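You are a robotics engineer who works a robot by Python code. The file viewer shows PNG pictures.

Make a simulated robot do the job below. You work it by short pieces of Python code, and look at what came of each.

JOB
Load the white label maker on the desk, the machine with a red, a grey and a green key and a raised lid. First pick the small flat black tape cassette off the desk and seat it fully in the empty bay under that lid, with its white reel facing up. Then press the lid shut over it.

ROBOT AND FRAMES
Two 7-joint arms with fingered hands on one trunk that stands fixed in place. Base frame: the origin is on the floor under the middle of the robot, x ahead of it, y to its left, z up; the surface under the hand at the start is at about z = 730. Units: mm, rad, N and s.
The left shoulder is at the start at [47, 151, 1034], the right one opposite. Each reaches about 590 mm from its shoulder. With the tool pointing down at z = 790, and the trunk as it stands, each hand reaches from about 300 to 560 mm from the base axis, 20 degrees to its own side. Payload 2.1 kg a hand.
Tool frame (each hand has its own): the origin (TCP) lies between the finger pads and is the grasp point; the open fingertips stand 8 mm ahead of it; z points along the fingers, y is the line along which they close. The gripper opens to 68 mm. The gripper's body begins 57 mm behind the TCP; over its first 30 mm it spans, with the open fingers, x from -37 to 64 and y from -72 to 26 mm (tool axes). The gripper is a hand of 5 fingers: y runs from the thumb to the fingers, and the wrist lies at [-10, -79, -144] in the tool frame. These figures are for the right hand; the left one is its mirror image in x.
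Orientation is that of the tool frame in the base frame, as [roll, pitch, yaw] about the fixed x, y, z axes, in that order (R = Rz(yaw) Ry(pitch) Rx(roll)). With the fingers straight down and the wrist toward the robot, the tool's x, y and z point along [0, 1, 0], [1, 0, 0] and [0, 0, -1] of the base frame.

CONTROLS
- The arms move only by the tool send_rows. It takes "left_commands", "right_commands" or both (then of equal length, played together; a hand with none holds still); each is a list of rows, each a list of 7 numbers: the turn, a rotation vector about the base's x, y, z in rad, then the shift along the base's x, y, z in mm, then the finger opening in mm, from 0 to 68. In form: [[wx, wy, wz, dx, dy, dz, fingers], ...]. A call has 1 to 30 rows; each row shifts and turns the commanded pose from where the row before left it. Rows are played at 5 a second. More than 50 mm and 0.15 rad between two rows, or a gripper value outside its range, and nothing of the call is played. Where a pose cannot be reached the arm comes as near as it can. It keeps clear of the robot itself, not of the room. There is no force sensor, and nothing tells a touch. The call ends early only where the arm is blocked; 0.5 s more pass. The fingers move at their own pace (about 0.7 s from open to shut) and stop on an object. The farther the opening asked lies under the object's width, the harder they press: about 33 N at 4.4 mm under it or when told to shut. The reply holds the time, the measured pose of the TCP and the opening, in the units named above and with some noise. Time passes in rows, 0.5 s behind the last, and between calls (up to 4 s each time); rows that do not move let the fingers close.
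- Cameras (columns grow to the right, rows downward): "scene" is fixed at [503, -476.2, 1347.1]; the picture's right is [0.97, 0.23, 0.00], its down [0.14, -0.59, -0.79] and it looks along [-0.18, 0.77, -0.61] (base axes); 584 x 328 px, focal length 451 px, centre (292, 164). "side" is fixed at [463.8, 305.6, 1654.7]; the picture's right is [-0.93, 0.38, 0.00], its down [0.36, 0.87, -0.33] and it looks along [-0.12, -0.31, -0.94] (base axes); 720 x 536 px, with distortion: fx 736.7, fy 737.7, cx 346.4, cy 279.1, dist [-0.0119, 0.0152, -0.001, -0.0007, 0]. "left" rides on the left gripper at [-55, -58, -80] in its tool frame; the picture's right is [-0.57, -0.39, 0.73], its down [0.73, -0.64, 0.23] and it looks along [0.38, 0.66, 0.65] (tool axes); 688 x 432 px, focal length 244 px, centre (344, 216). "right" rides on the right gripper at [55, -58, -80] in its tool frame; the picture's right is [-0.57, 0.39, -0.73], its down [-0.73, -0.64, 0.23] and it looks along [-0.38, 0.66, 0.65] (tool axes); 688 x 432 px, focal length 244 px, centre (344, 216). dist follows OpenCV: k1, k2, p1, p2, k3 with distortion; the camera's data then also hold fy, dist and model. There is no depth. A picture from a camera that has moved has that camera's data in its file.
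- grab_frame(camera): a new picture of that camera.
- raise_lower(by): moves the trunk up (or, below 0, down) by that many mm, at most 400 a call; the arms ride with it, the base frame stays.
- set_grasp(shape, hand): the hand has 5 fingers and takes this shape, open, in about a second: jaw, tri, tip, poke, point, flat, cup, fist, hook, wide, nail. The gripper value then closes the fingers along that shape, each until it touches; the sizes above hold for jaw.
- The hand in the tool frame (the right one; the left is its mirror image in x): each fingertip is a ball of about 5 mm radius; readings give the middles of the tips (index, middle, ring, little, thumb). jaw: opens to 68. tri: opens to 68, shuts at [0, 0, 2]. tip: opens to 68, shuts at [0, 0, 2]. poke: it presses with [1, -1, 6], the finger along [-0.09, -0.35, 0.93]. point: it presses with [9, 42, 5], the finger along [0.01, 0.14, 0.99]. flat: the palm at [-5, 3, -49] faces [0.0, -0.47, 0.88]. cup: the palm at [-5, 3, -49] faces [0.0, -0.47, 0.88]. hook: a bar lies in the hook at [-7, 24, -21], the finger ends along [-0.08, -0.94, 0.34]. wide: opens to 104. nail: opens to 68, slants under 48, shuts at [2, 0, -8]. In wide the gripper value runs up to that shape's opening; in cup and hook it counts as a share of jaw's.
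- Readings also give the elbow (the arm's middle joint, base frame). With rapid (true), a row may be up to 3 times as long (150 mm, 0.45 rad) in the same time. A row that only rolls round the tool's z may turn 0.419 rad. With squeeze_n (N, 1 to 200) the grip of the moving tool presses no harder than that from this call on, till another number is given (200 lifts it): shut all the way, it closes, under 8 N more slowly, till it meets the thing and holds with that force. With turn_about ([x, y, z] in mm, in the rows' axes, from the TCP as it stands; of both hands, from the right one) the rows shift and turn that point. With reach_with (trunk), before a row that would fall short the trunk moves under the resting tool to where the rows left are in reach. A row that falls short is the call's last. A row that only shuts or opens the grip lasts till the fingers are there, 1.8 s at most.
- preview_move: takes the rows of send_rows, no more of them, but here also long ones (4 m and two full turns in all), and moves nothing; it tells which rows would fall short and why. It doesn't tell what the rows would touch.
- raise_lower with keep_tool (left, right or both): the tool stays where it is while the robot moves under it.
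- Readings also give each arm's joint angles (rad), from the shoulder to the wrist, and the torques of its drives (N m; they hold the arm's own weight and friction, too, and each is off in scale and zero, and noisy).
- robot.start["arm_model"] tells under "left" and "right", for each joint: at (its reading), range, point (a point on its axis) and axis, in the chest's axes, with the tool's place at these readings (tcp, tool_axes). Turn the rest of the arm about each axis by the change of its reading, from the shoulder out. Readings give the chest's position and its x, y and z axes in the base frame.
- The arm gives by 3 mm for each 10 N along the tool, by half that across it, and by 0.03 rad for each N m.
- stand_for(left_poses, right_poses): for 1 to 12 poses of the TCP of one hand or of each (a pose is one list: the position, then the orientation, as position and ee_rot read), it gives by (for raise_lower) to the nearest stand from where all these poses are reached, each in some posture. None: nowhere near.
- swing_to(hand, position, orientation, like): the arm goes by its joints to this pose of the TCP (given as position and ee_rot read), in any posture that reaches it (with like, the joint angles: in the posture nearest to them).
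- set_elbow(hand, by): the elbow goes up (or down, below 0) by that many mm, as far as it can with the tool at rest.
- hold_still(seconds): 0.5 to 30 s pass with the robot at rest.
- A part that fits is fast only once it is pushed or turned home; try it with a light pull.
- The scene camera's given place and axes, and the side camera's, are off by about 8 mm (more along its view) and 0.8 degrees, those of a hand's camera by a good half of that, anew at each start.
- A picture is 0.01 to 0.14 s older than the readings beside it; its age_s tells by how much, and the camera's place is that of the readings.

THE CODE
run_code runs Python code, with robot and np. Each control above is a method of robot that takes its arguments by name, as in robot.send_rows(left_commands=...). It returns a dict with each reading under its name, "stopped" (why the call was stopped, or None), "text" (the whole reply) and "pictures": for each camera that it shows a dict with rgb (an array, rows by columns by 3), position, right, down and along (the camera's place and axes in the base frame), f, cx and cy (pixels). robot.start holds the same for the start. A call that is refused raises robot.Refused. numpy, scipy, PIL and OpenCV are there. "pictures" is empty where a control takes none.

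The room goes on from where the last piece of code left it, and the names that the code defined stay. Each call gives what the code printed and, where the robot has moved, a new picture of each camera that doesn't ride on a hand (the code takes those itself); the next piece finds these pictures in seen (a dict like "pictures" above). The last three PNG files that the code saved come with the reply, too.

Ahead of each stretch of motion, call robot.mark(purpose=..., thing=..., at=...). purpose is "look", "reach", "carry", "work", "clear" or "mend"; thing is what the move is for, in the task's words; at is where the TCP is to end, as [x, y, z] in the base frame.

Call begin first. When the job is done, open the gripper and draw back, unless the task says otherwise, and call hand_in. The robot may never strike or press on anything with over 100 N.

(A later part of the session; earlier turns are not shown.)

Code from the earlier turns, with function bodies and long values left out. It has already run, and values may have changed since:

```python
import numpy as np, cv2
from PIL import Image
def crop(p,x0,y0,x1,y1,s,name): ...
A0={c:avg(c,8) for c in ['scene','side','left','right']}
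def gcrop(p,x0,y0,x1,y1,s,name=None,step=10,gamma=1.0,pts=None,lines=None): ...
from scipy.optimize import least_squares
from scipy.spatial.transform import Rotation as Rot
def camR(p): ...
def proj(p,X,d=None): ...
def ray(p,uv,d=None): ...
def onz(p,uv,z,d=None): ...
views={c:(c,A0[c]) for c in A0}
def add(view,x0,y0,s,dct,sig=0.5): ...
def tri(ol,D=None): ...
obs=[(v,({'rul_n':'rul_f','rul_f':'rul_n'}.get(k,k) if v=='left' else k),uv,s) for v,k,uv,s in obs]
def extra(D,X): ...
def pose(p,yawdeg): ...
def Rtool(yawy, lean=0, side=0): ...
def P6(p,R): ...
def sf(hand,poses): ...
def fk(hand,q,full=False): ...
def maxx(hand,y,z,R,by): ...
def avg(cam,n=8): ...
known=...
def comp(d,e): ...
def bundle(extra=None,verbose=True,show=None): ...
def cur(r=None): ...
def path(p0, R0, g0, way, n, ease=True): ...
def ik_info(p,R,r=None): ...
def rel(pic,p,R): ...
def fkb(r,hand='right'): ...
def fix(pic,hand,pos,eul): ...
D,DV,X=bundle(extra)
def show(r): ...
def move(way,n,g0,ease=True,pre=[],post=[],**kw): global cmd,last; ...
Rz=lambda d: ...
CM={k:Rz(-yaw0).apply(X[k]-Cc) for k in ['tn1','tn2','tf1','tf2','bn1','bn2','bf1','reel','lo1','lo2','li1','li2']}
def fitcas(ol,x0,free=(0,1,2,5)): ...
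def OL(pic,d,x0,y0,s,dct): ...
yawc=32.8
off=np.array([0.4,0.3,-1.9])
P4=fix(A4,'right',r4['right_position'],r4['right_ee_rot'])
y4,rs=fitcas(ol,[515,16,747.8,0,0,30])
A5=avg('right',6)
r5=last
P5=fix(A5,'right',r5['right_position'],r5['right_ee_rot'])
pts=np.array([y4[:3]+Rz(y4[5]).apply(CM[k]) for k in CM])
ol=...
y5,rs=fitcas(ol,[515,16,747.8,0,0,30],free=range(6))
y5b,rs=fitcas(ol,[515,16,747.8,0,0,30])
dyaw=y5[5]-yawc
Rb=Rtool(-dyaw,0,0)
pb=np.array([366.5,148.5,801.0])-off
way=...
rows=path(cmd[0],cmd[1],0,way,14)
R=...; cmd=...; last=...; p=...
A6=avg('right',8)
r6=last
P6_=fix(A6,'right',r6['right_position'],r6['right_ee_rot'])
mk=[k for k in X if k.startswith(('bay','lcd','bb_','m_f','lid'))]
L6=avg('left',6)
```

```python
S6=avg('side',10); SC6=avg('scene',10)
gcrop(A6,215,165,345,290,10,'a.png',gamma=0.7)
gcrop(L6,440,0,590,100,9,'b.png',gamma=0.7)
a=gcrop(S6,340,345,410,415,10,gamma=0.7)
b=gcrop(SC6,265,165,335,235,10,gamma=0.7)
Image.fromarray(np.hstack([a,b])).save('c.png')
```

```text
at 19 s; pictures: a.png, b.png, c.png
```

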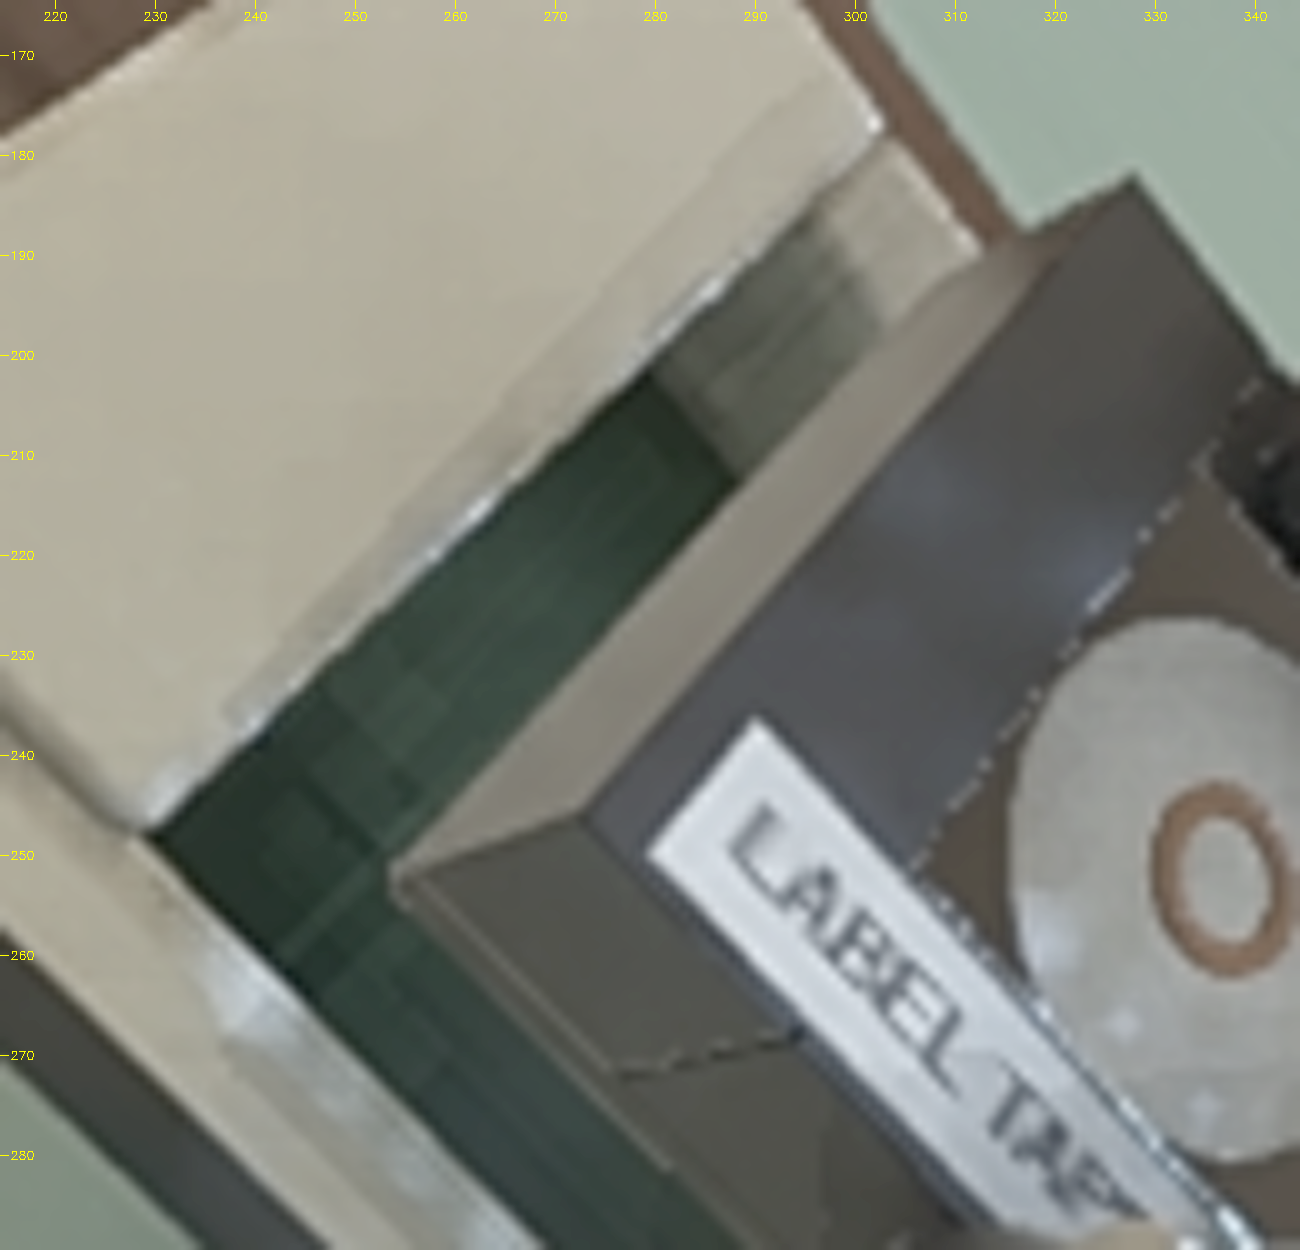

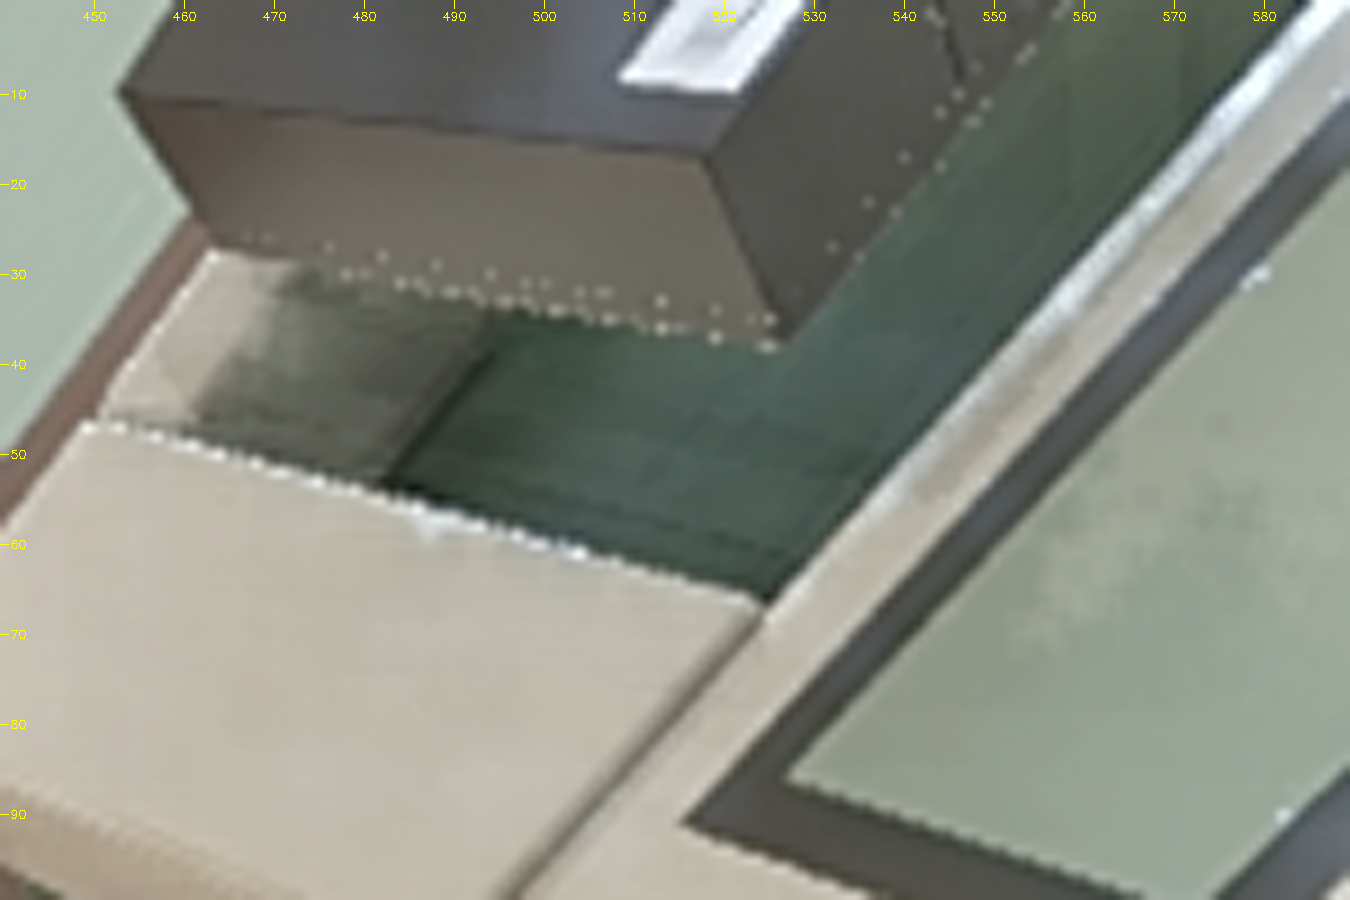

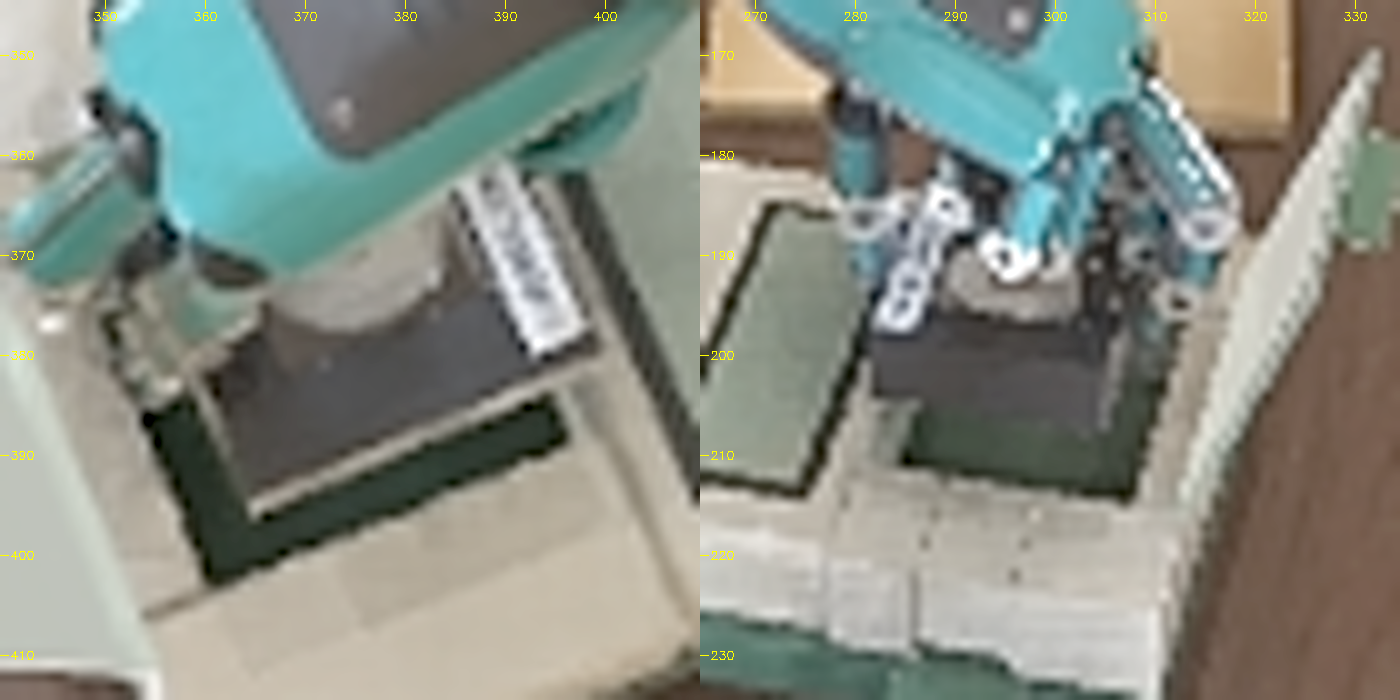

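```python
views['right6']=('right',P6_); views['left6']=('left',fix(L6,'left',r6['left_position'],r6['left_ee_rot']))
add('right6',100,60,4,dict(lcd_fl=(374,705),lcd_nl=(21,984),lcd_fr=(868,1189),lid_l=(1212,158),rul_n=(1121,97),rul_f=(1150,74)),0.5)
add('right6',215,165,10,dict(bay_nl=(152,838),h_lo1=(644,854),h_li1=(757,713),h_tn1=(580,815),h_tf1=(1135,172),h_bn1=(388,880)),0.5)
add('left6',440,0,9,dict(h_lo1=(738,94),h_li1=(616,80),h_tn1=(707,157),h_tf1=(115,94),h_bn1=(785,350),h_bf1=(212,248),lcd_fl=(680,824),bay_nl=(768,607)),0.5)
add('left6',340,0,4,dict(lcd_nl=(934,452),env_fr=(193,744)),0.6)
add('side',340,345,10,dict(h_lo1=(587,342),h_li1=(535,359),h_tn1=(600,348),h_tf1=(247,503),h_bf1=(252,521)),0.5)
import inspect
def bundle2(extra=None,sigp=1.0,sigr=0.004,show=None):
    cams=['scene','side','left','right']
    hv=[v for v in views if views[v][0] in('left','right')]
    names=sorted({o[1] for o in obs if sum(q[1]==o[1] for q in obs)>1})
    X0=np.array([tri([o for o in obs if o[1]==n]) for n in names])
    n0=24+6*len(hv)
    def unpack(x):
        D={c:x[6*i:6*i+6] for i,c in enumerate(cams)}
        E={v:x[24+6*i:30+6*i] for i,v in enumerate(hv)}
        DV={v:(comp(D[views[v][0]],E[v]) if v in E else D[views[v][0]]) for v in views}
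        return D,E,DV,{n:x[n0+3*i:n0+3+3*i] for i,n in enumerate(names)}
    byv={v:[o for o in obs if o[0]==v and o[1] in names] for v in views}
    def res(x):
        D,E,DV,X=unpack(x); r=[]
        for v,ol in byv.items():
            if ol: r+=list(((proj(views[v][1],np.array([X[o[1]] for o in ol]),DV[v])-np.array([o[2] for o in ol]))/np.array([o[3] for o in ol])[:,None]).ravel())
        for v,Pk,uv,s in known: r+=list((proj(views[v][1],Pk,D[views[v][0]])[0]-uv)/s)
        for c in cams:
            f=1 if c in('scene','side') else 0.55
            r+=list(D[c][:3]/(np.array([4.5,4.5,7])*f))+list(D[c][3:]/(0.009*f))
        for v in hv: r+=list(E[v][:3]/sigp)+list(E[v][3:]/sigr)
        if extra: r+=list(extra(D,X))
        return np.array(r)
    s=least_squares(res,np.r_[np.zeros(n0),X0.ravel()],loss='soft_l1',x_scale='jac',max_nfev=40)
    D,E,DV,X=unpack(s.x)
    print('cost',s.cost)
    for c in cams: print(c,D[c][:3],np.degrees(D[c][3:]))
    for v in hv: print(v,E[v][:3],np.degrees(E[v][3:]))
    for n in names:
        if show is None or show(n): print(n,X[n],[ (v,np.round(proj(views[v][1],X[k],DV[v])[0]-uv,1).tolist()) for v,k,uv,_ in obs if k==n])
    return D,DV,X
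D,DV,X=bundle2(extra,show=lambda n:n.startswith(('h_','bay','lcd','bb','lid','m_')))
ol=OL(P6_,DV['right6'],215,165,10,dict(lo1=(644,854),li1=(757,713),tn1=(580,815),tf1=(1135,172),bn1=(388,880),reel=(1225,877)))+OL(P6_,DV['right6'],100,60,4,dict(tf2=(1139,785)))
olr=list(ol)
ol+=OL(views['left6'][1],DV['left6'],440,0,9,dict(lo1=(738,94),li1=(616,80),tn1=(707,157),tf1=(115,94),bn1=(785,350),bf1=(212,248)))
ol+=OL(S6,D['side'],340,345,10,dict(lo1=(587,342),li1=(535,359),tn1=(600,348),tf1=(247,503),bf1=(252,521)))
ol+=OL(SC6,D['scene'],265,165,10,dict(lo2=(172,326),li2=(215,331),tn2=(168,335),bn2=(172,398),tf2=(402,362)))
y6,rs=fitcas(ol,[365,150,803,0,0,0],free=range(6)); print('all',y6,rs)
print('right only',fitcas(olr,[365,150,803,0,0,0],free=range(6))[0])
```

```text
cost 42.334046396102906
scene [ 0.49  0.28 -3.96] [ 0.65  0.04 -0.06]
side [1.97 1.33 1.45] [-0.25 -0.11 -0.  ]
left [-0.62  2.71  6.5 ] [-0.26  0.05 -0.5 ]
right [-3.57  3.29 -1.49] [-0.52  0.1   0.05]
left [-0.1  -0.24  0.27] [-0.    0.06  0.  ]
right [ 0.38  0.26 -0.06] [0.05 0.21 0.04]
right1 [-0.05  0.16  0.05] [-0.08  0.01 -0.13]
left1 [ 0.43  0.41 -0.55] [-0.03 -0.02 -0.02]
right2 [-0.58 -0.32 -0.35] [-0.03 -0.    0.1 ]
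right6 [ 0.73 -0.14  0.53] [-0.08  0.    0.04]
left6 [-0.44  0.16  0.49] [-0.11 -0.   -0.19]
bay_fl [392.87 177.46 772.62] [('side', [0.4, -0.1]), ('left', [-0.0, -0.9]), ('scene', [0.2, 0.0]), ('left1', [-0.0, 0.2])]
bay_fr [393.31 121.56 772.67] [('side', [-0.4, -0.2]), ('left', [-0.4, 0.0]), ('scene', [-0.1, 0.1]), ('right', [-0.2, 0.3])]
bay_nl [342.64 177.89 771.28] [('side', [-0.3, 0.6]), ('left', [0.5, -0.4]), ('scene', [-0.2, 0.2]), ('left1', [0.1, -0.1]), ('right6', [-0.5, -0.3]), ('left6', [-0.0, -0.3])]
bay_nr [341.55 120.39 770.03] [('side', [0.0, 0.1]), ('left', [0.0, -0.0])]
bb_fr [390.61 122.56 758.16] [('left', [0.1, -0.1]), ('side', [0.0, 0.3])]
h_bf1 [385.93 174.01 787.43] [('left6', [-0.1, 0.1]), ('side', [-0.0, -0.3])]
h_bn1 [342.02 173.01 786.67] [('right6', [-0.0, -0.1]), ('left6', [0.1, -0.0])]
h_li1 [349.51 171.46 802.9 ] [('right6', [-0.0, 0.1]), ('left6', [-0.2, 0.0]), ('side', [-0.0, -0.3])]
h_lo1 [342.53 171.04 802.17] [('right6', [0.0, -0.2]), ('left6', [0.1, 0.1]), ('side', [0.1, -1.0])]
h_tf1 [386.99 174.1  801.12] [('right6', [-0.1, 0.0]), ('left6', [-0.1, -0.1]), ('side', [-0.1, -0.2])]
h_tn1 [341.96 173.61 801.59] [('right6', [0.1, -0.1]), ('left6', [0.1, 0.0]), ('side', [0.1, 0.3])]
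lcd_fl [334.94 191.34 773.66] [('side', [-0.4, 0.1]), ('left', [-0.1, 0.3]), ('scene', [-0.1, -0.1]), ('left1', [-0.1, 0.2]), ('right6', [0.0, 0.3]), ('left6', [-0.1, -0.1])]
lcd_fr [334.68 108.25 773.63] [('side', [-0.2, 0.4]), ('left', [-0.1, 0.2]), ('scene', [0.2, 0.1]), ('right6', [0.1, 0.2])]
lcd_nl [303.25 191.46 773.62] [('side', [0.2, 0.4]), ('left', [0.1, 0.1]), ('scene', [-0.2, -0.3]), ('left1', [0.2, -0.1]), ('right6', [0.1, -0.1]), ('left6', [-0.1, 0.1])]
lcd_nr [303.26 108.37 773.62] [('side', [-0.2, 0.1]), ('scene', [-0.3, -0.1])]
lid_l [425.31 185.21 837.24] [('side', [0.3, 0.2]), ('left', [-0.1, 0.2]), ('scene', [0.2, 0.3]), ('right6', [0.2, 0.1])]
lid_r [424.72 113.84 838.25] [('side', [0.1, 0.2]), ('left', [-0.3, -0.2]), ('right', [-0.0, 0.3])]
m_fr [403.35  95.23 774.15] [('side', [0.2, -0.6]), ('left', [0.3, 0.2]), ('scene', [0.4, 0.3]), ('right', [0.1, -0.4]), ('right1', [0.0, -0.4])]
all [364.21 148.52 803.04  -2.27  -0.24   0.73] [-0.73 -1.26  0.19 -0.11 -0.22  1.03  0.09 -0.22  0.75 -0.13 -0.43  0.06 -0.74 -1.07 -1.01  1.07 -0.33  0.34  1.1  -0.8  -0.27 -0.7   0.01 -0.72  0.95 -0.2
  0.34 -0.6  -0.48 -0.17  0.67  0.02  0.74 -0.38 -0.38 -0.69 -0.07 -0.05 -0.22 -0.06 -0.23 -0.32 -0.22  0.03  0.55  0.79]
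right only [363.47 148.79 804.01  -2.49   0.66   0.34]
at 19 s; pictures: none, as the robot has not moved
```

```python
from scipy.ndimage import map_coordinates
def edge(pic,d,rgb,axis,val,lo,hi,z,span=3.5,n=9):
    # wall line at axis=val (0:x,1:y), running lo..hi, on height z; returns strongest edge position per sample
    g=rgb.astype(float).mean(2); out=[]
    for t in np.linspace(lo,hi,n):
        s=np.linspace(val-span,val+span,71)
        Pt=np.zeros((len(s),3));Pt[:,axis]=s;Pt[:,1-axis]=t;Pt[:,2]=z
        uv=proj(pic,Pt,d)-0.5
        v=map_coordinates(g,[uv[:,1],uv[:,0]],order=3)
        dv=np.abs(np.gradient(v))**3
        out.append((dv*s).sum()/dv.sum())
    return np.array(out)
p_,d_=A0['side'],D['side']
print('side far  ',edge(p_,d_,p_['rgb'],0,391,128,172,772))
print('side near ',edge(p_,d_,p_['rgb'],0,343,128,172,758))
print('side left ',edge(p_,d_,p_['rgb'],1,177,348,386,772))
print('side right',edge(p_,d_,p_['rgb'],1,123,348,386,758))
p_,d_=A0['scene'],D['scene']
print('scene left floor',edge(p_,d_,p_['rgb'],1,177,348,386,758))
print('scene right top',edge(p_,d_,p_['rgb'],1,122,348,386,773.3))
print('scene far top',edge(p_,d_,p_['rgb'],0,391,126,150,772.5))
print('scene near floor',edge(p_,d_,p_['rgb'],0,343,150,172,758))
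p_,d_=views['left'][1],DV['left']
print('left far floor',edge(p_,d_,p_['rgb'],0,391,128,168,758))
print('left right floor',edge(p_,d_,p_['rgb'],1,123,355,386,758))
print('left left top',edge(p_,d_,p_['rgb'],1,177,348,380,772.5))
print('left near top',edge(p_,d_,p_['rgb'],0,343,128,172,771.5))
p_,d_=P6_,DV['right6']
print('r6 left top',edge(p_,d_,p_['rgb'],1,177,348,375,772.5))
print('r6 near top',edge(p_,d_,p_['rgb'],0,343,135,172,771.5))
print('r6 far floor',edge(p_,d_,p_['rgb'],0,391,162,170,758,n=4))
p_,d_=views['left1'][1],DV['left1']
print('l1 left top',edge(p_,d_,p_['rgb'],1,177,348,365,773))
print('l1 near top',edge(p_,d_,p_['rgb'],0,343,150,172,771.5))
print('l1 far floor',edge(p_,d_,p_['rgb'],0,391,140,165,758))
```

```text
side far   [392.58 392.69 392.52 392.53 392.69 392.53 392.51 392.63 392.71]
side near  [343.27 343.05 342.79 343.31 343.05 343.18 343.13 343.22 343.26]
side left  [178.01 178.15 177.97 178.02 178.18 178.21 177.89 177.7  177.84]
side right [122.43 122.76 122.56 121.88 121.62 122.02 122.32 122.18 122.8 ]
scene left floor [175.72 176.74 175.42 174.   174.16 173.77 174.2  176.   174.31]
scene right top [120.79 121.41 120.47 120.76 120.93 120.72 121.25 120.33 120.92]
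scene far top [393.37 392.89 392.98 393.25 392.89 392.35 392.67 392.99 392.48]
scene near floor [343.49 343.48 343.94 343.42 343.02 343.9  343.58 344.47 344.  ]
left far floor [390.68 390.62 390.59 390.61 390.62 390.71 390.59 390.58 390.57]
left right floor [123.06 121.62 122.41 122.41 122.33 122.37 122.93 123.11 123.64]
left left top [178.   178.19 177.84 178.08 178.3  178.   178.21 178.03 177.75]
left near top [342.37 342.47 342.52 342.38 342.35 342.43 342.42 342.56 342.64]
r6 left top [178.14 178.23 178.2  178.13 178.14 178.2  178.18 178.06 178.22]
r6 near top [341.72 341.63 341.94 342.1  342.18 342.07 342.19 342.19 342.18]
r6 far floor [392.19 388.76 389.22 390.21]
l1 left top [178.42 178.37 178.35 178.4  178.1  178.44 178.44 178.38 178.33]
l1 near top [341.8  341.7  341.95 341.97 341.99 341.93 342.07 342.01 342.13]
l1 far floor [389.09 388.2  388.28 388.03 388.1  388.31 388.21 388.34 388.26]
at 19 s; pictures: none, as the robot has not moved
```

```python
def ony(p,uv,yv,d):
    t,v=ray(p,uv,d); return t+v*(yv-t[1])/v[1]
print('middle PIP side cap',ony(SC6,(265+50.5,165+22.5),137.5,D['scene']))
print('middle DIP side cap',ony(SC6,(265+48,165+30.2),138.5,D['scene']))
print('index PIP cap',ony(P6_,(100+1131/4,60+527/4),161,DV['right6']))
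print('index DIP cap',ony(P6_,(100+1027/4,60+560/4),160.5,DV['right6']))
add('right6',100,60,4,dict(lidb_l=(806,421)),0.5); add('left6',340,0,4,dict(lidb_l=(399,205)),0.5)
print('lid bottom left',tri([o for o in obs if o[1]=='lidb_l'],None), ony(P6_,(100+806/4,60+421/4),185.2,DV['right6']),ony(views['left6'][1],(340+399/4,205/4),185.2,DV['left6']))
print('tab',ony(A0['scene'],(215+120.8,160+20),163,D['scene']),ony(A0['scene'],(215+119,160+28),136,D['scene']),ony(A0['scene'],(215+115,160+30),136,D['scene']))
gcrop(A0['scene'],305,160,345,225,18,'a.png',step=5)
```

```text
middle PIP side cap [401.75 137.5  829.18]
middle DIP side cap [397.56 138.5  809.24]
index PIP cap [384.27 161.   826.22]
index DIP cap [386.3  160.5  810.21]
lid bottom left [378.51 188.94 802.93] [404.45 185.2  775.91] [404.25 185.2  776.48]
tab [434.4  163.   832.69] [435.23 136.   835.78] [428.36 136.   829.79]
at 19 s; pictures: a.png
```

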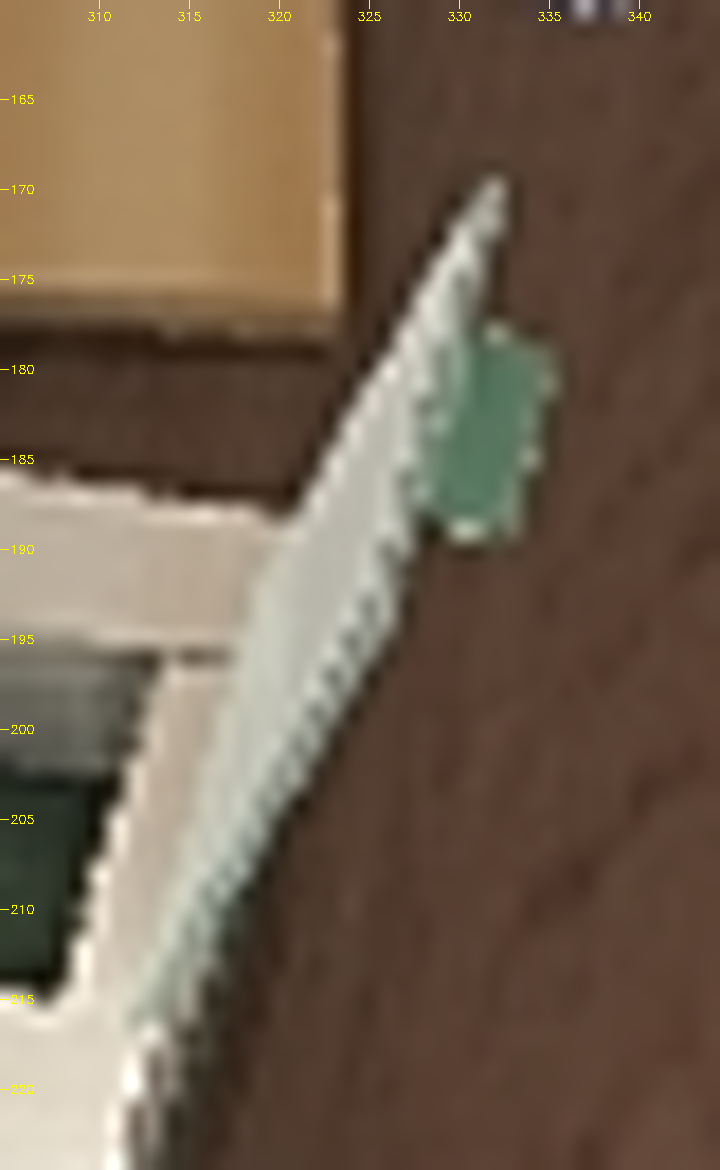

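```python
p,R=cur(r6)
Rc=Rot.from_euler('xyz',y6[3:],degrees=True)
dR=Rz(-0.1)*Rc.inv()
target=np.array([367.3,149.75,790.3])
pn=target+dR.apply(p-y6[:3])
dp=pn-p; print(dp,np.degrees(dR.as_rotvec()))
robot.mark(purpose='carry',thing='tape cassette into the bay',at=[float(a) for a in pn-[0,0,4]])
move([(cmd[0]+dp*[0.85,0.85,0.5],dR*cmd[1],0),(cmd[0]+dp,dR*cmd[1],0)],4,0)
A7=avg('right',6); r7=last; L7=avg('left',6); S7=avg('side',6)
P7=fix(A7,'right',r7['right_position'],r7['right_ee_rot'])
gcrop(A7,80,110,420,410,4,'a.png',gamma=0.8)
gcrop(L7,430,0,620,130,7,'b.png',gamma=0.7)
gcrop(S7,340,345,410,415,10,'c.png',gamma=0.7)
```

```text
[  3.07   1.28 -12.77] [ 2.26  0.25 -0.82]
t 19.8 stopped None tcp [366.7 149.7 788.4] eul [-179.85   -2.29   92.3 ] open 43.2 elbow [267.9, -74.5, 921.6]
 tips tool [[5.6, 27.1, 5.8], [-4.8, 24.7, 3.6], [-16.7, -3.7, -42.4], [-24.3, -3.9, -45.9], [-1.8, -24.2, 2.6]]
 tips base [[393.5, 156.6, 782.8], [391.6, 146.0, 784.5], [363.9, 131.2, 830.1], [364.0, 123.5, 833.3], [342.6, 147.0, 785.8]]
 q [2.204, -0.241, -1.55, 1.361, 1.295, -1.541, 1.588]  tq [4.37, 1.77, 1.9, -0.41, -0.07, 0.01, -0.01]
 err [-2.47  0.22 -1.73] [ 0.02 -0.01  0.34]
at 20 s; pictures: scene, side, a.png, b.png, c.png
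```

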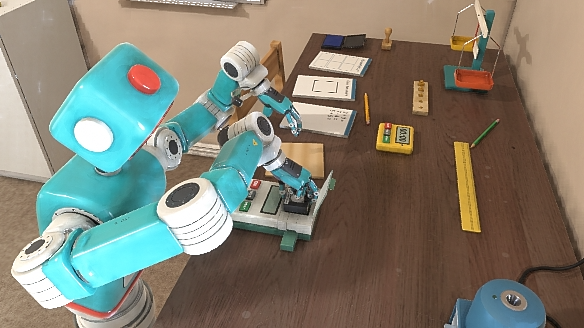

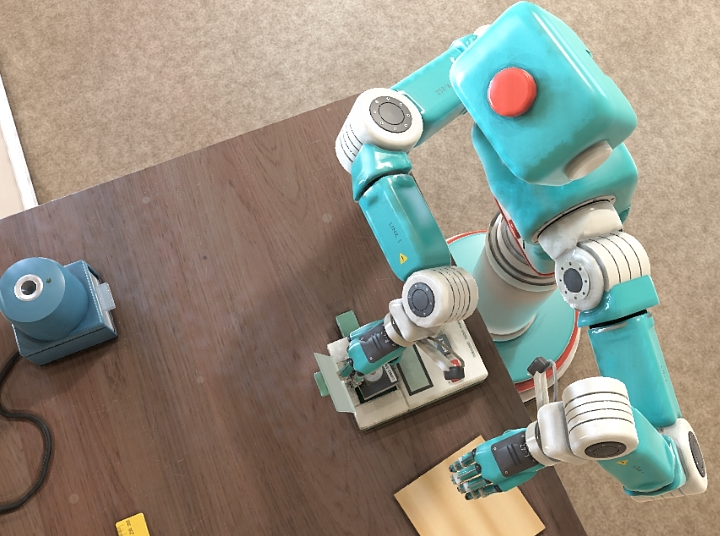

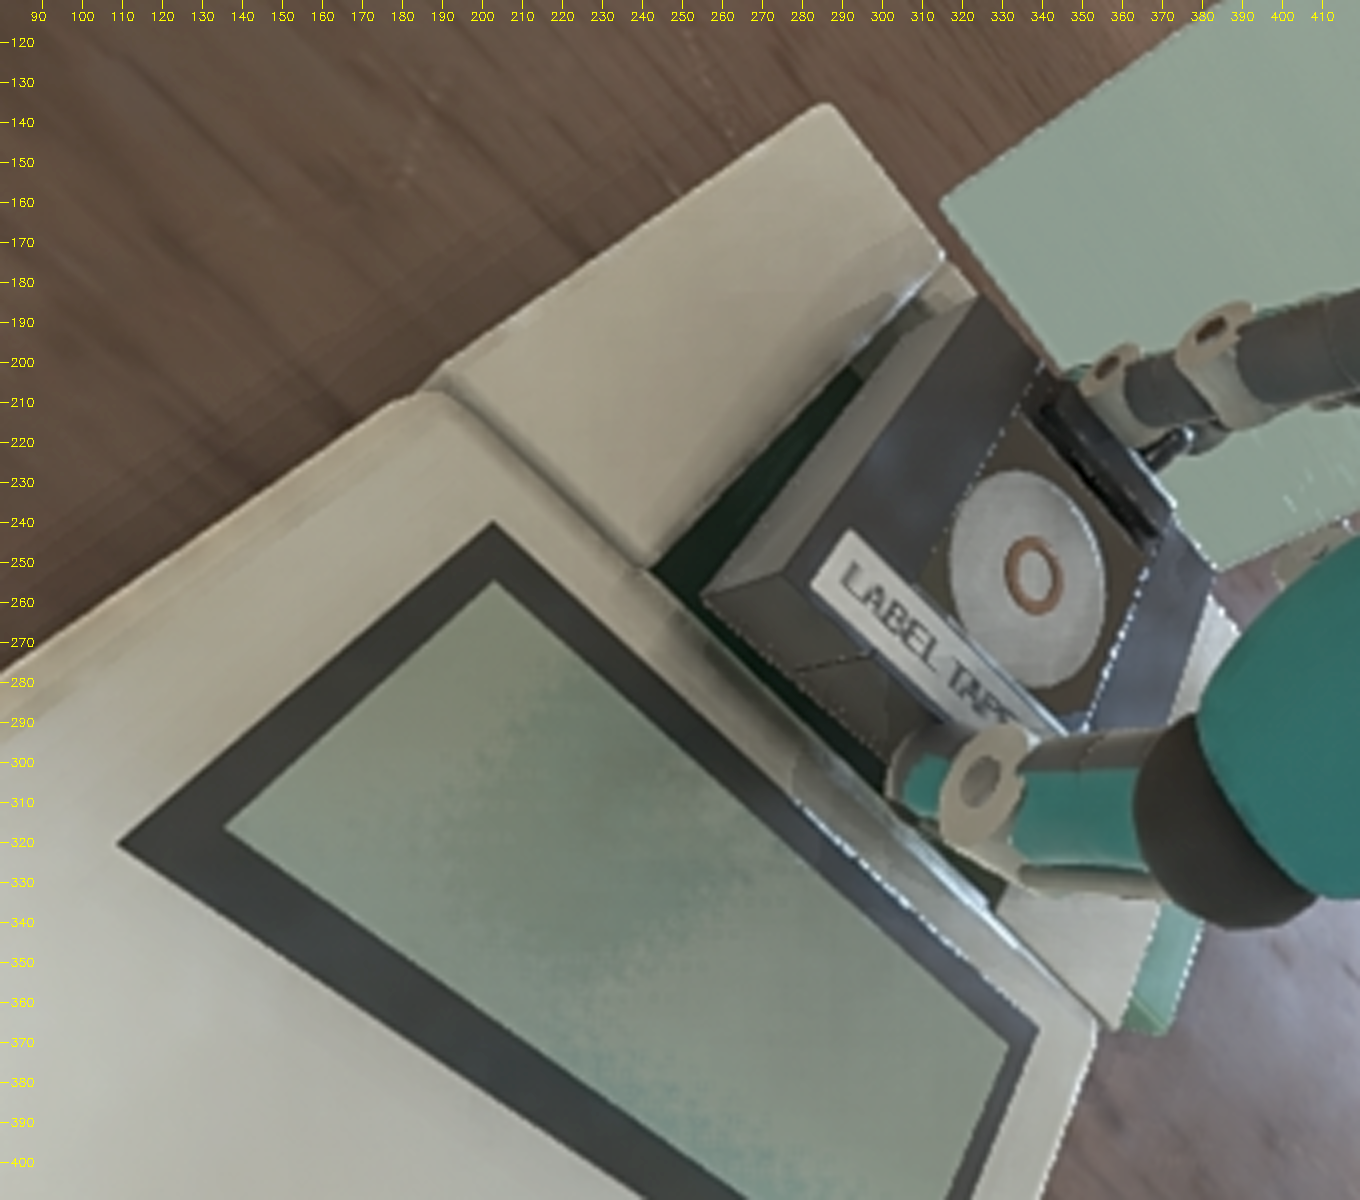

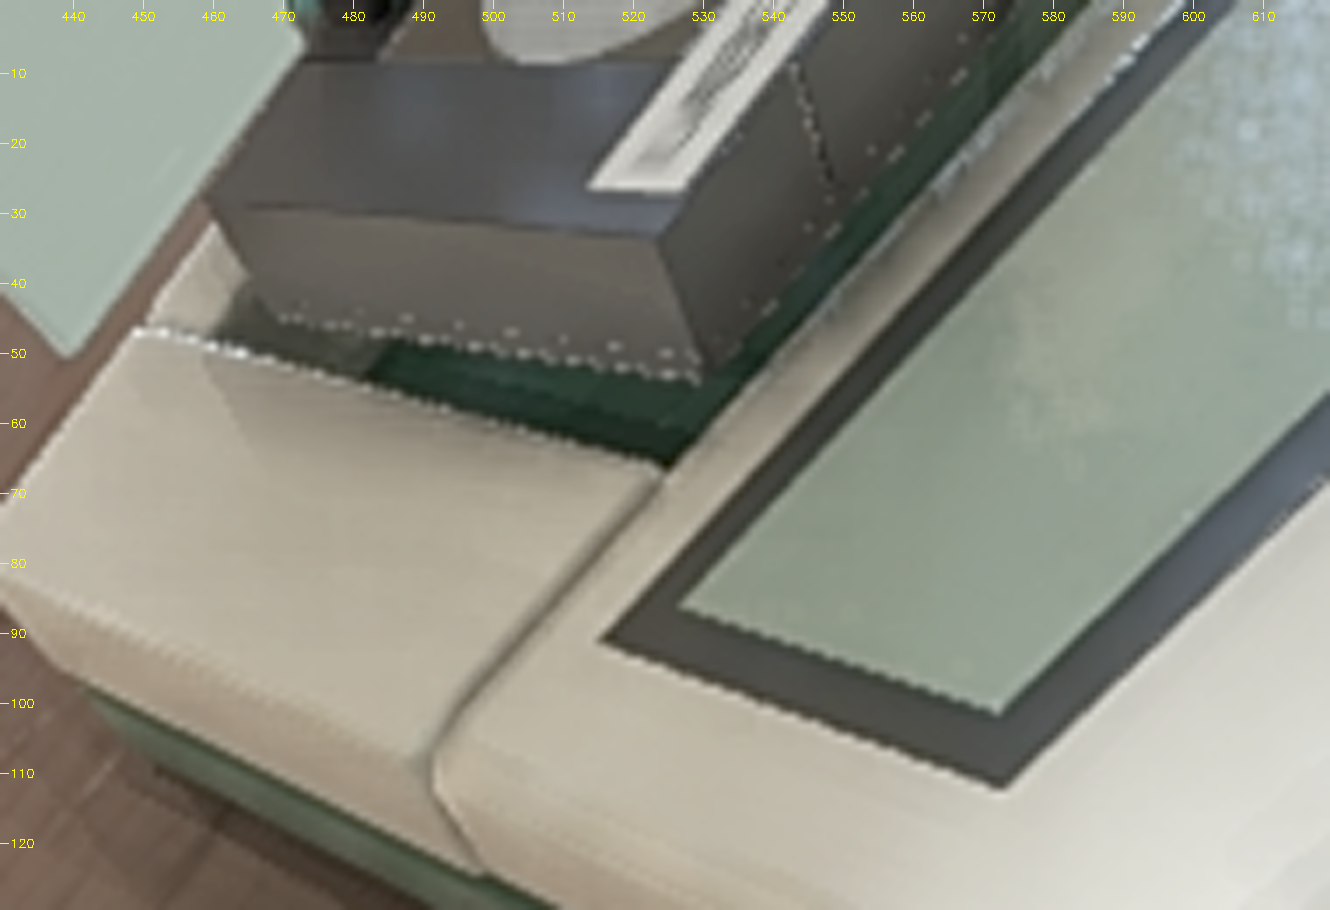

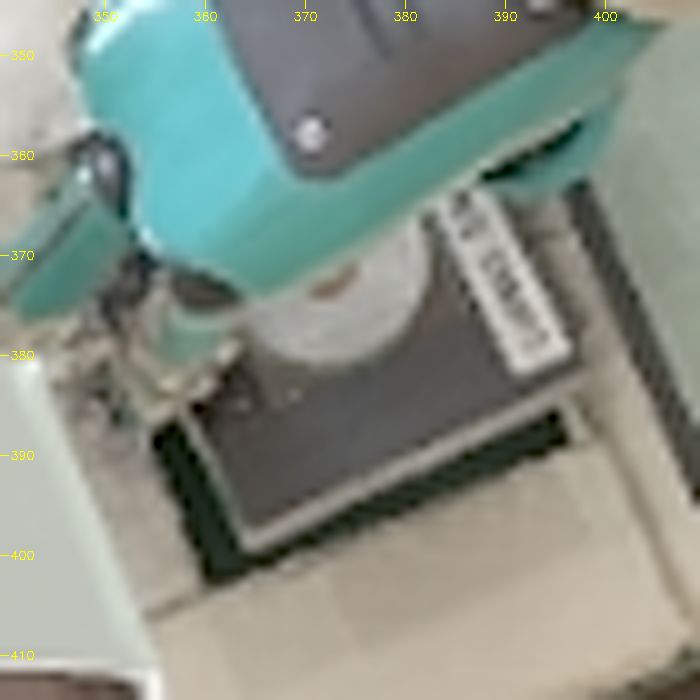

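```python
X['lidb_l']=np.array([404.35,185.2,776.2])
def fitcam(pic,d0,x0,y0,s,dct,sigp=1.0,sigr=0.004):
    Pw=np.array([X[k] for k in dct]); uv=np.array([[x0+a/s,y0+b/s] for a,b in dct.values()])
    f=lambda e:np.r_[((proj(pic,Pw,d0+e)-uv)/0.4).ravel(),e[:3]/sigp,e[3:]/sigr]
    s_=least_squares(f,np.zeros(6),loss='soft_l1',x_scale=[1,1,1,.004,.004,.004]); print(' cam',s_.x[:3],np.degrees(s_.x[3:]),(proj(pic,Pw,d0+s_.x)-uv).ravel())
    return d0+s_.x
d7=fitcam(P7,DV['right6'],80,110,4,dict(lcd_fl=(493,519),lcd_nl=(115,844),lcd_fr=(1041,1030),bay_nl=(649,568),lidb_l=(938,203)))
PL7=fix(L7,'left',r7['left_position'],r7['left_ee_rot'])
dl7=fitcam(PL7,DV['left6'],430,0,7,dict(lcd_fl=(598,639),lcd_nl=(1005,791),bay_nl=(668,471),lidb_l=(68,361)))
olr=OL(P7,d7,80,110,4,dict(lo1=(810,584),li1=(850,528),tn1=(785,571),tf1=(979,294),bn1=(698,597),reel=(1034,574),tf2=(1217,568)))
ol=olr+OL(PL7,dl7,430,0,7,dict(lo1=(684,193),li1=(585,190),tn1=(657,236),tf1=(203,199),bn1=(704,384),bf1=(279,320)))
ol+=OL(S7,D['side'],340,345,10,dict(lo1=(575,358),li1=(522,379),tn1=(588,366),tf1=(243,533),bf1=(247,552)))
y7,rs=fitcas(ol,[365,150,790,0,0,0],free=range(6)); print('all',y7,rs)
print('right only',fitcas(olr,[365,150,790,0,0,0],free=range(6))[0])
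Rc=Rot.from_euler('xyz',y7[3:],degrees=True)
print(y7[:3]+Rc.apply([[sx*22.3,sy*25.5,-15.2] for sx in(-1,1) for sy in (-1,1)]))
```

```text
cam [ 0.29  1.3  -0.02] [0.06 0.02 0.08] [ 0.09  0.44 -0.14 -0.08 -0.24 -0.11  0.33  0.07  0.06 -0.24]
 cam [-0.02  0.15  0.08] [ 0.03 -0.    0.03] [ 0.07  0.13 -0.01  0.05 -0.12 -0.14  0.07 -0.05]
all [366.42 148.87 789.4    0.23   1.95   3.29] [-1.11 -1.   -0.05 -1.12 -0.75  1.11  0.79 -0.62  1.55  0.07 -0.5   0.01 -1.07  0.2  -1.72  0.93 -0.2  -0.31  1.07 -0.72  0.1   0.23  0.98 -1.43  0.03 -0.5
 -0.28 -0.33 -0.83 -0.01  0.09 -0.01  0.52  0.    0.16 -0.17]
right only [366.04 149.05 790.15  -0.31   2.96   3.36]
[[345.11 122.16 774.87]
 [342.19 173.08 775.07]
 [389.61 124.72 773.35]
 [386.69 175.64 773.55]]
at 20 s; pictures: none, as the robot has not moved
```

```python
p,R=cur(r7)
dR=Rz(-3.4)
dp=np.array([367.9-366.3,149.75-148.9,0])
move([(cmd[0]+dp+[0,0,-0.3],dR*cmd[1],0),(cmd[0]+dp+[0,0,-4.3],dR*cmd[1],0)],3,0,ease=False)
A8=avg('right',6); r8=last; L8=avg('left',6); S8=avg('side',6)
gcrop(A8,80,110,420,410,4,'a.png',gamma=0.8)
gcrop(L8,430,0,620,130,7,'b.png',gamma=0.7)
gcrop(S8,340,345,410,415,10,'c.png',gamma=0.7)
```

```text
t 20.8 stopped None tcp [369.5 151.  786.5] eul [179.68  -2.29  88.98] open 43.4 elbow [270.0, -70.6, 921.5]
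 tips tool [[4.1, 27.1, 5.0], [-4.8, 24.7, 3.6], [-17.0, -3.1, -42.8], [-24.3, -3.9, -45.9], [-0.1, -24.2, 1.7]]
 tips base [[396.7, 154.8, 781.8], [394.1, 145.9, 782.8], [365.8, 132.4, 828.6], [364.9, 125.0, 831.4], [345.3, 151.4, 784.7]]
 q [2.201, -0.271, -1.562, 1.319, 1.286, -1.562, 1.628]  tq [3.69, 1.92, 1.41, -0.51, -0.12, 0.05, -0.02]
 err [-1.27  0.67  0.67] [ 0.01 -0.48  0.4 ]
at 21 s; pictures: scene, side, a.png, b.png, c.png
```

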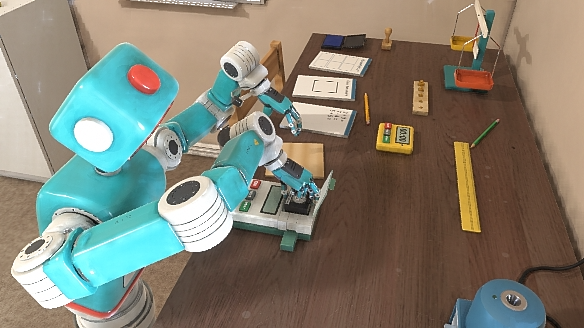

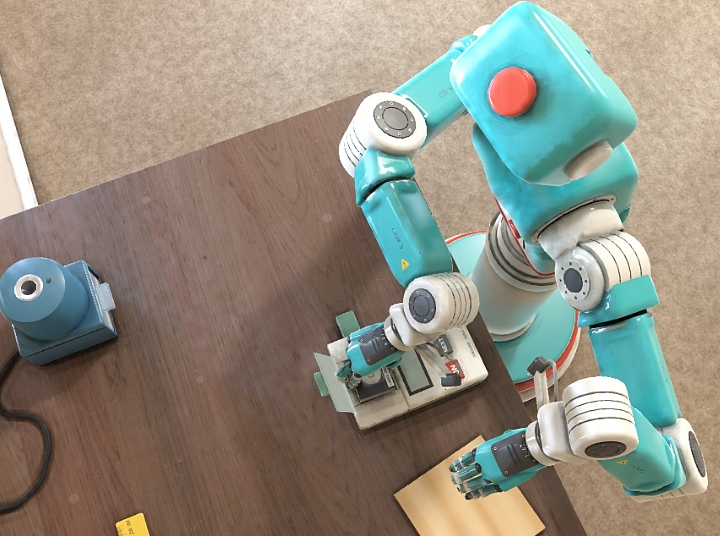

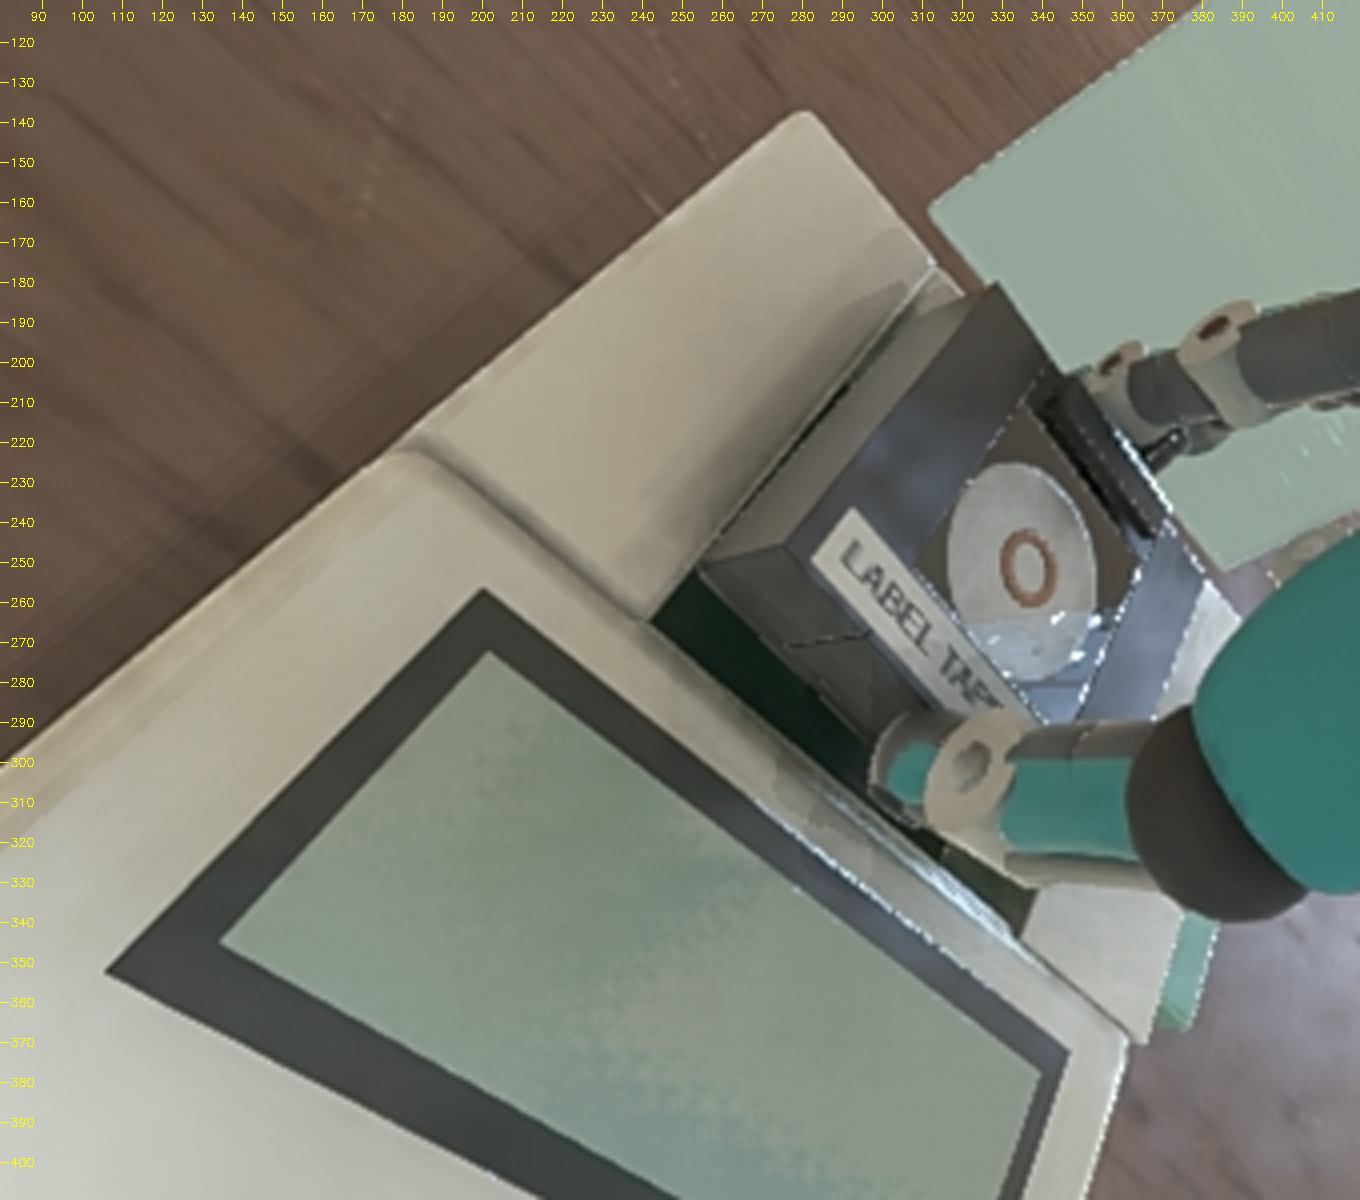

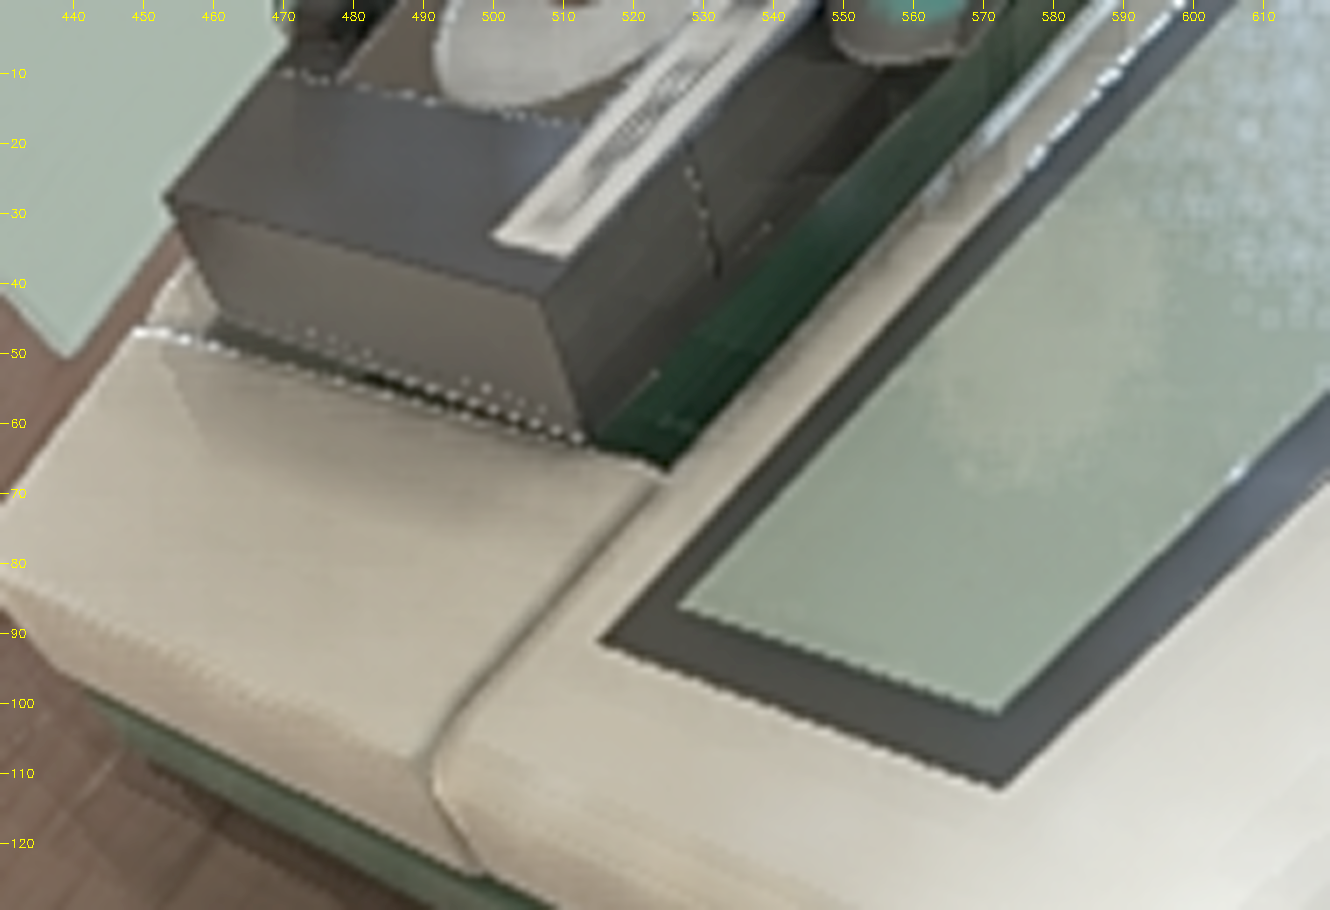

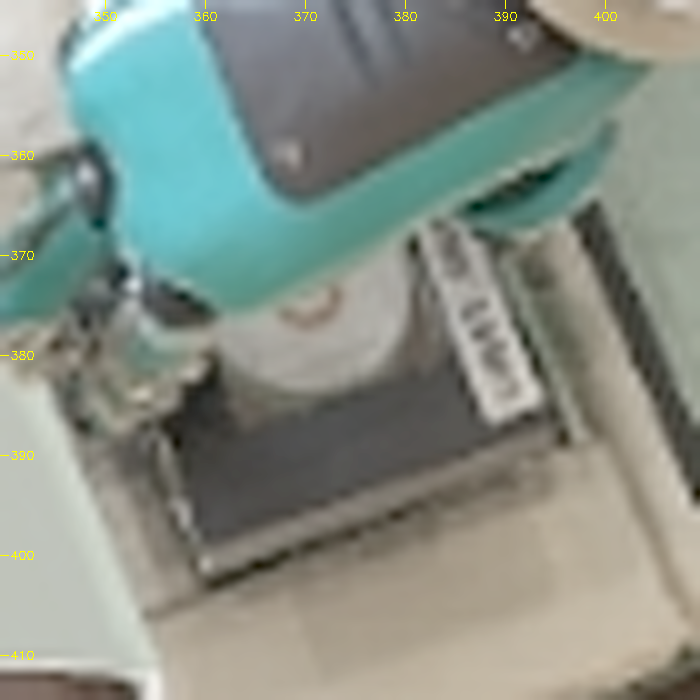

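```python
P8=fix(A8,'right',r8['right_position'],r8['right_ee_rot'])
d8=fitcam(P8,DV['right6'],80,110,4,dict(lcd_fl=(483,587),lcd_nl=(104,972),lcd_fr=(1072,1052),bay_nl=(648,621),lidb_l=(926,208)))
PL8=PL7
dl8=fitcam(PL8,dl7,430,0,7,dict(lcd_fl=(597,639),lcd_nl=(1002,791),bay_nl=(668,473),lidb_l=(68,361)))
olr=OL(P8,d8,80,110,4,dict(lo1=(810,557),li1=(853,506),tn1=(783,543),tf1=(997,281),bn1=(697,568),reel=(1028,568),tf2=(1208,577)))
ol=olr+OL(PL8,dl8,430,0,7,dict(lo1=(566,258),li1=(491,237),tn1=(540,297),tf1=(161,199),bn1=(586,444),bf1=(226,321)))
ol+=OL(S8,D['side'],340,345,10,dict(lo1=(545,403),li1=(491,424),tn1=(556,411),tf1=(203,560),bf1=(208,580)))
y8,rs=fitcas(ol,[365,150,790,0,0,0],free=range(6)); print('all',y8,rs)
print('right only',fitcas(olr,[365,150,790,0,0,0],free=range(6))[0])
Rc=Rot.from_euler('xyz',y8[3:],degrees=True)
print(y8[:3]+Rc.apply([[sx*22.3,sy*25.5,-15.2] for sx in(-1,1) for sy in (-1,1)]))
SC8=avg('scene',8)
gcrop(SC8,265,165,335,235,14,'a.png',gamma=0.7)
```

```text
cam [0.23 1.11 0.47] [-0.08 -0.07  0.12] [ 0.11  0.11 -0.13  0.08 -0.3  -0.04  0.61 -0.35 -0.07  0.15]
 cam [-0.07  0.14 -0.22] [ 0.    0.01 -0.03] [ 0.06  0.18  0.1   0.07 -0.29 -0.32  0.08  0.02]
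all [369.22 151.23 787.41   3.62   1.19  -2.56] [-1.04 -0.42 -0.02 -1.02 -0.06  1.49 -0.1  -0.23  0.34 -0.28 -0.1  -0.24 -0.99 -0.42 -0.81  0.49 -0.35  0.04  1.29 -0.76  0.2  -0.57  0.59 -1.49  0.48 -0.43
  0.16  0.45 -0.52  0.15  0.61  0.92  0.24 -0.88  0.01 -0.37]
right only [368.85 151.29 787.99   3.22   1.63  -2.77]
[[345.5  127.77 771.1 ]
 [347.84 178.62 774.32]
 [390.05 125.78 770.18]
 [392.39 176.63 773.39]]
at 21 s; pictures: a.png
```

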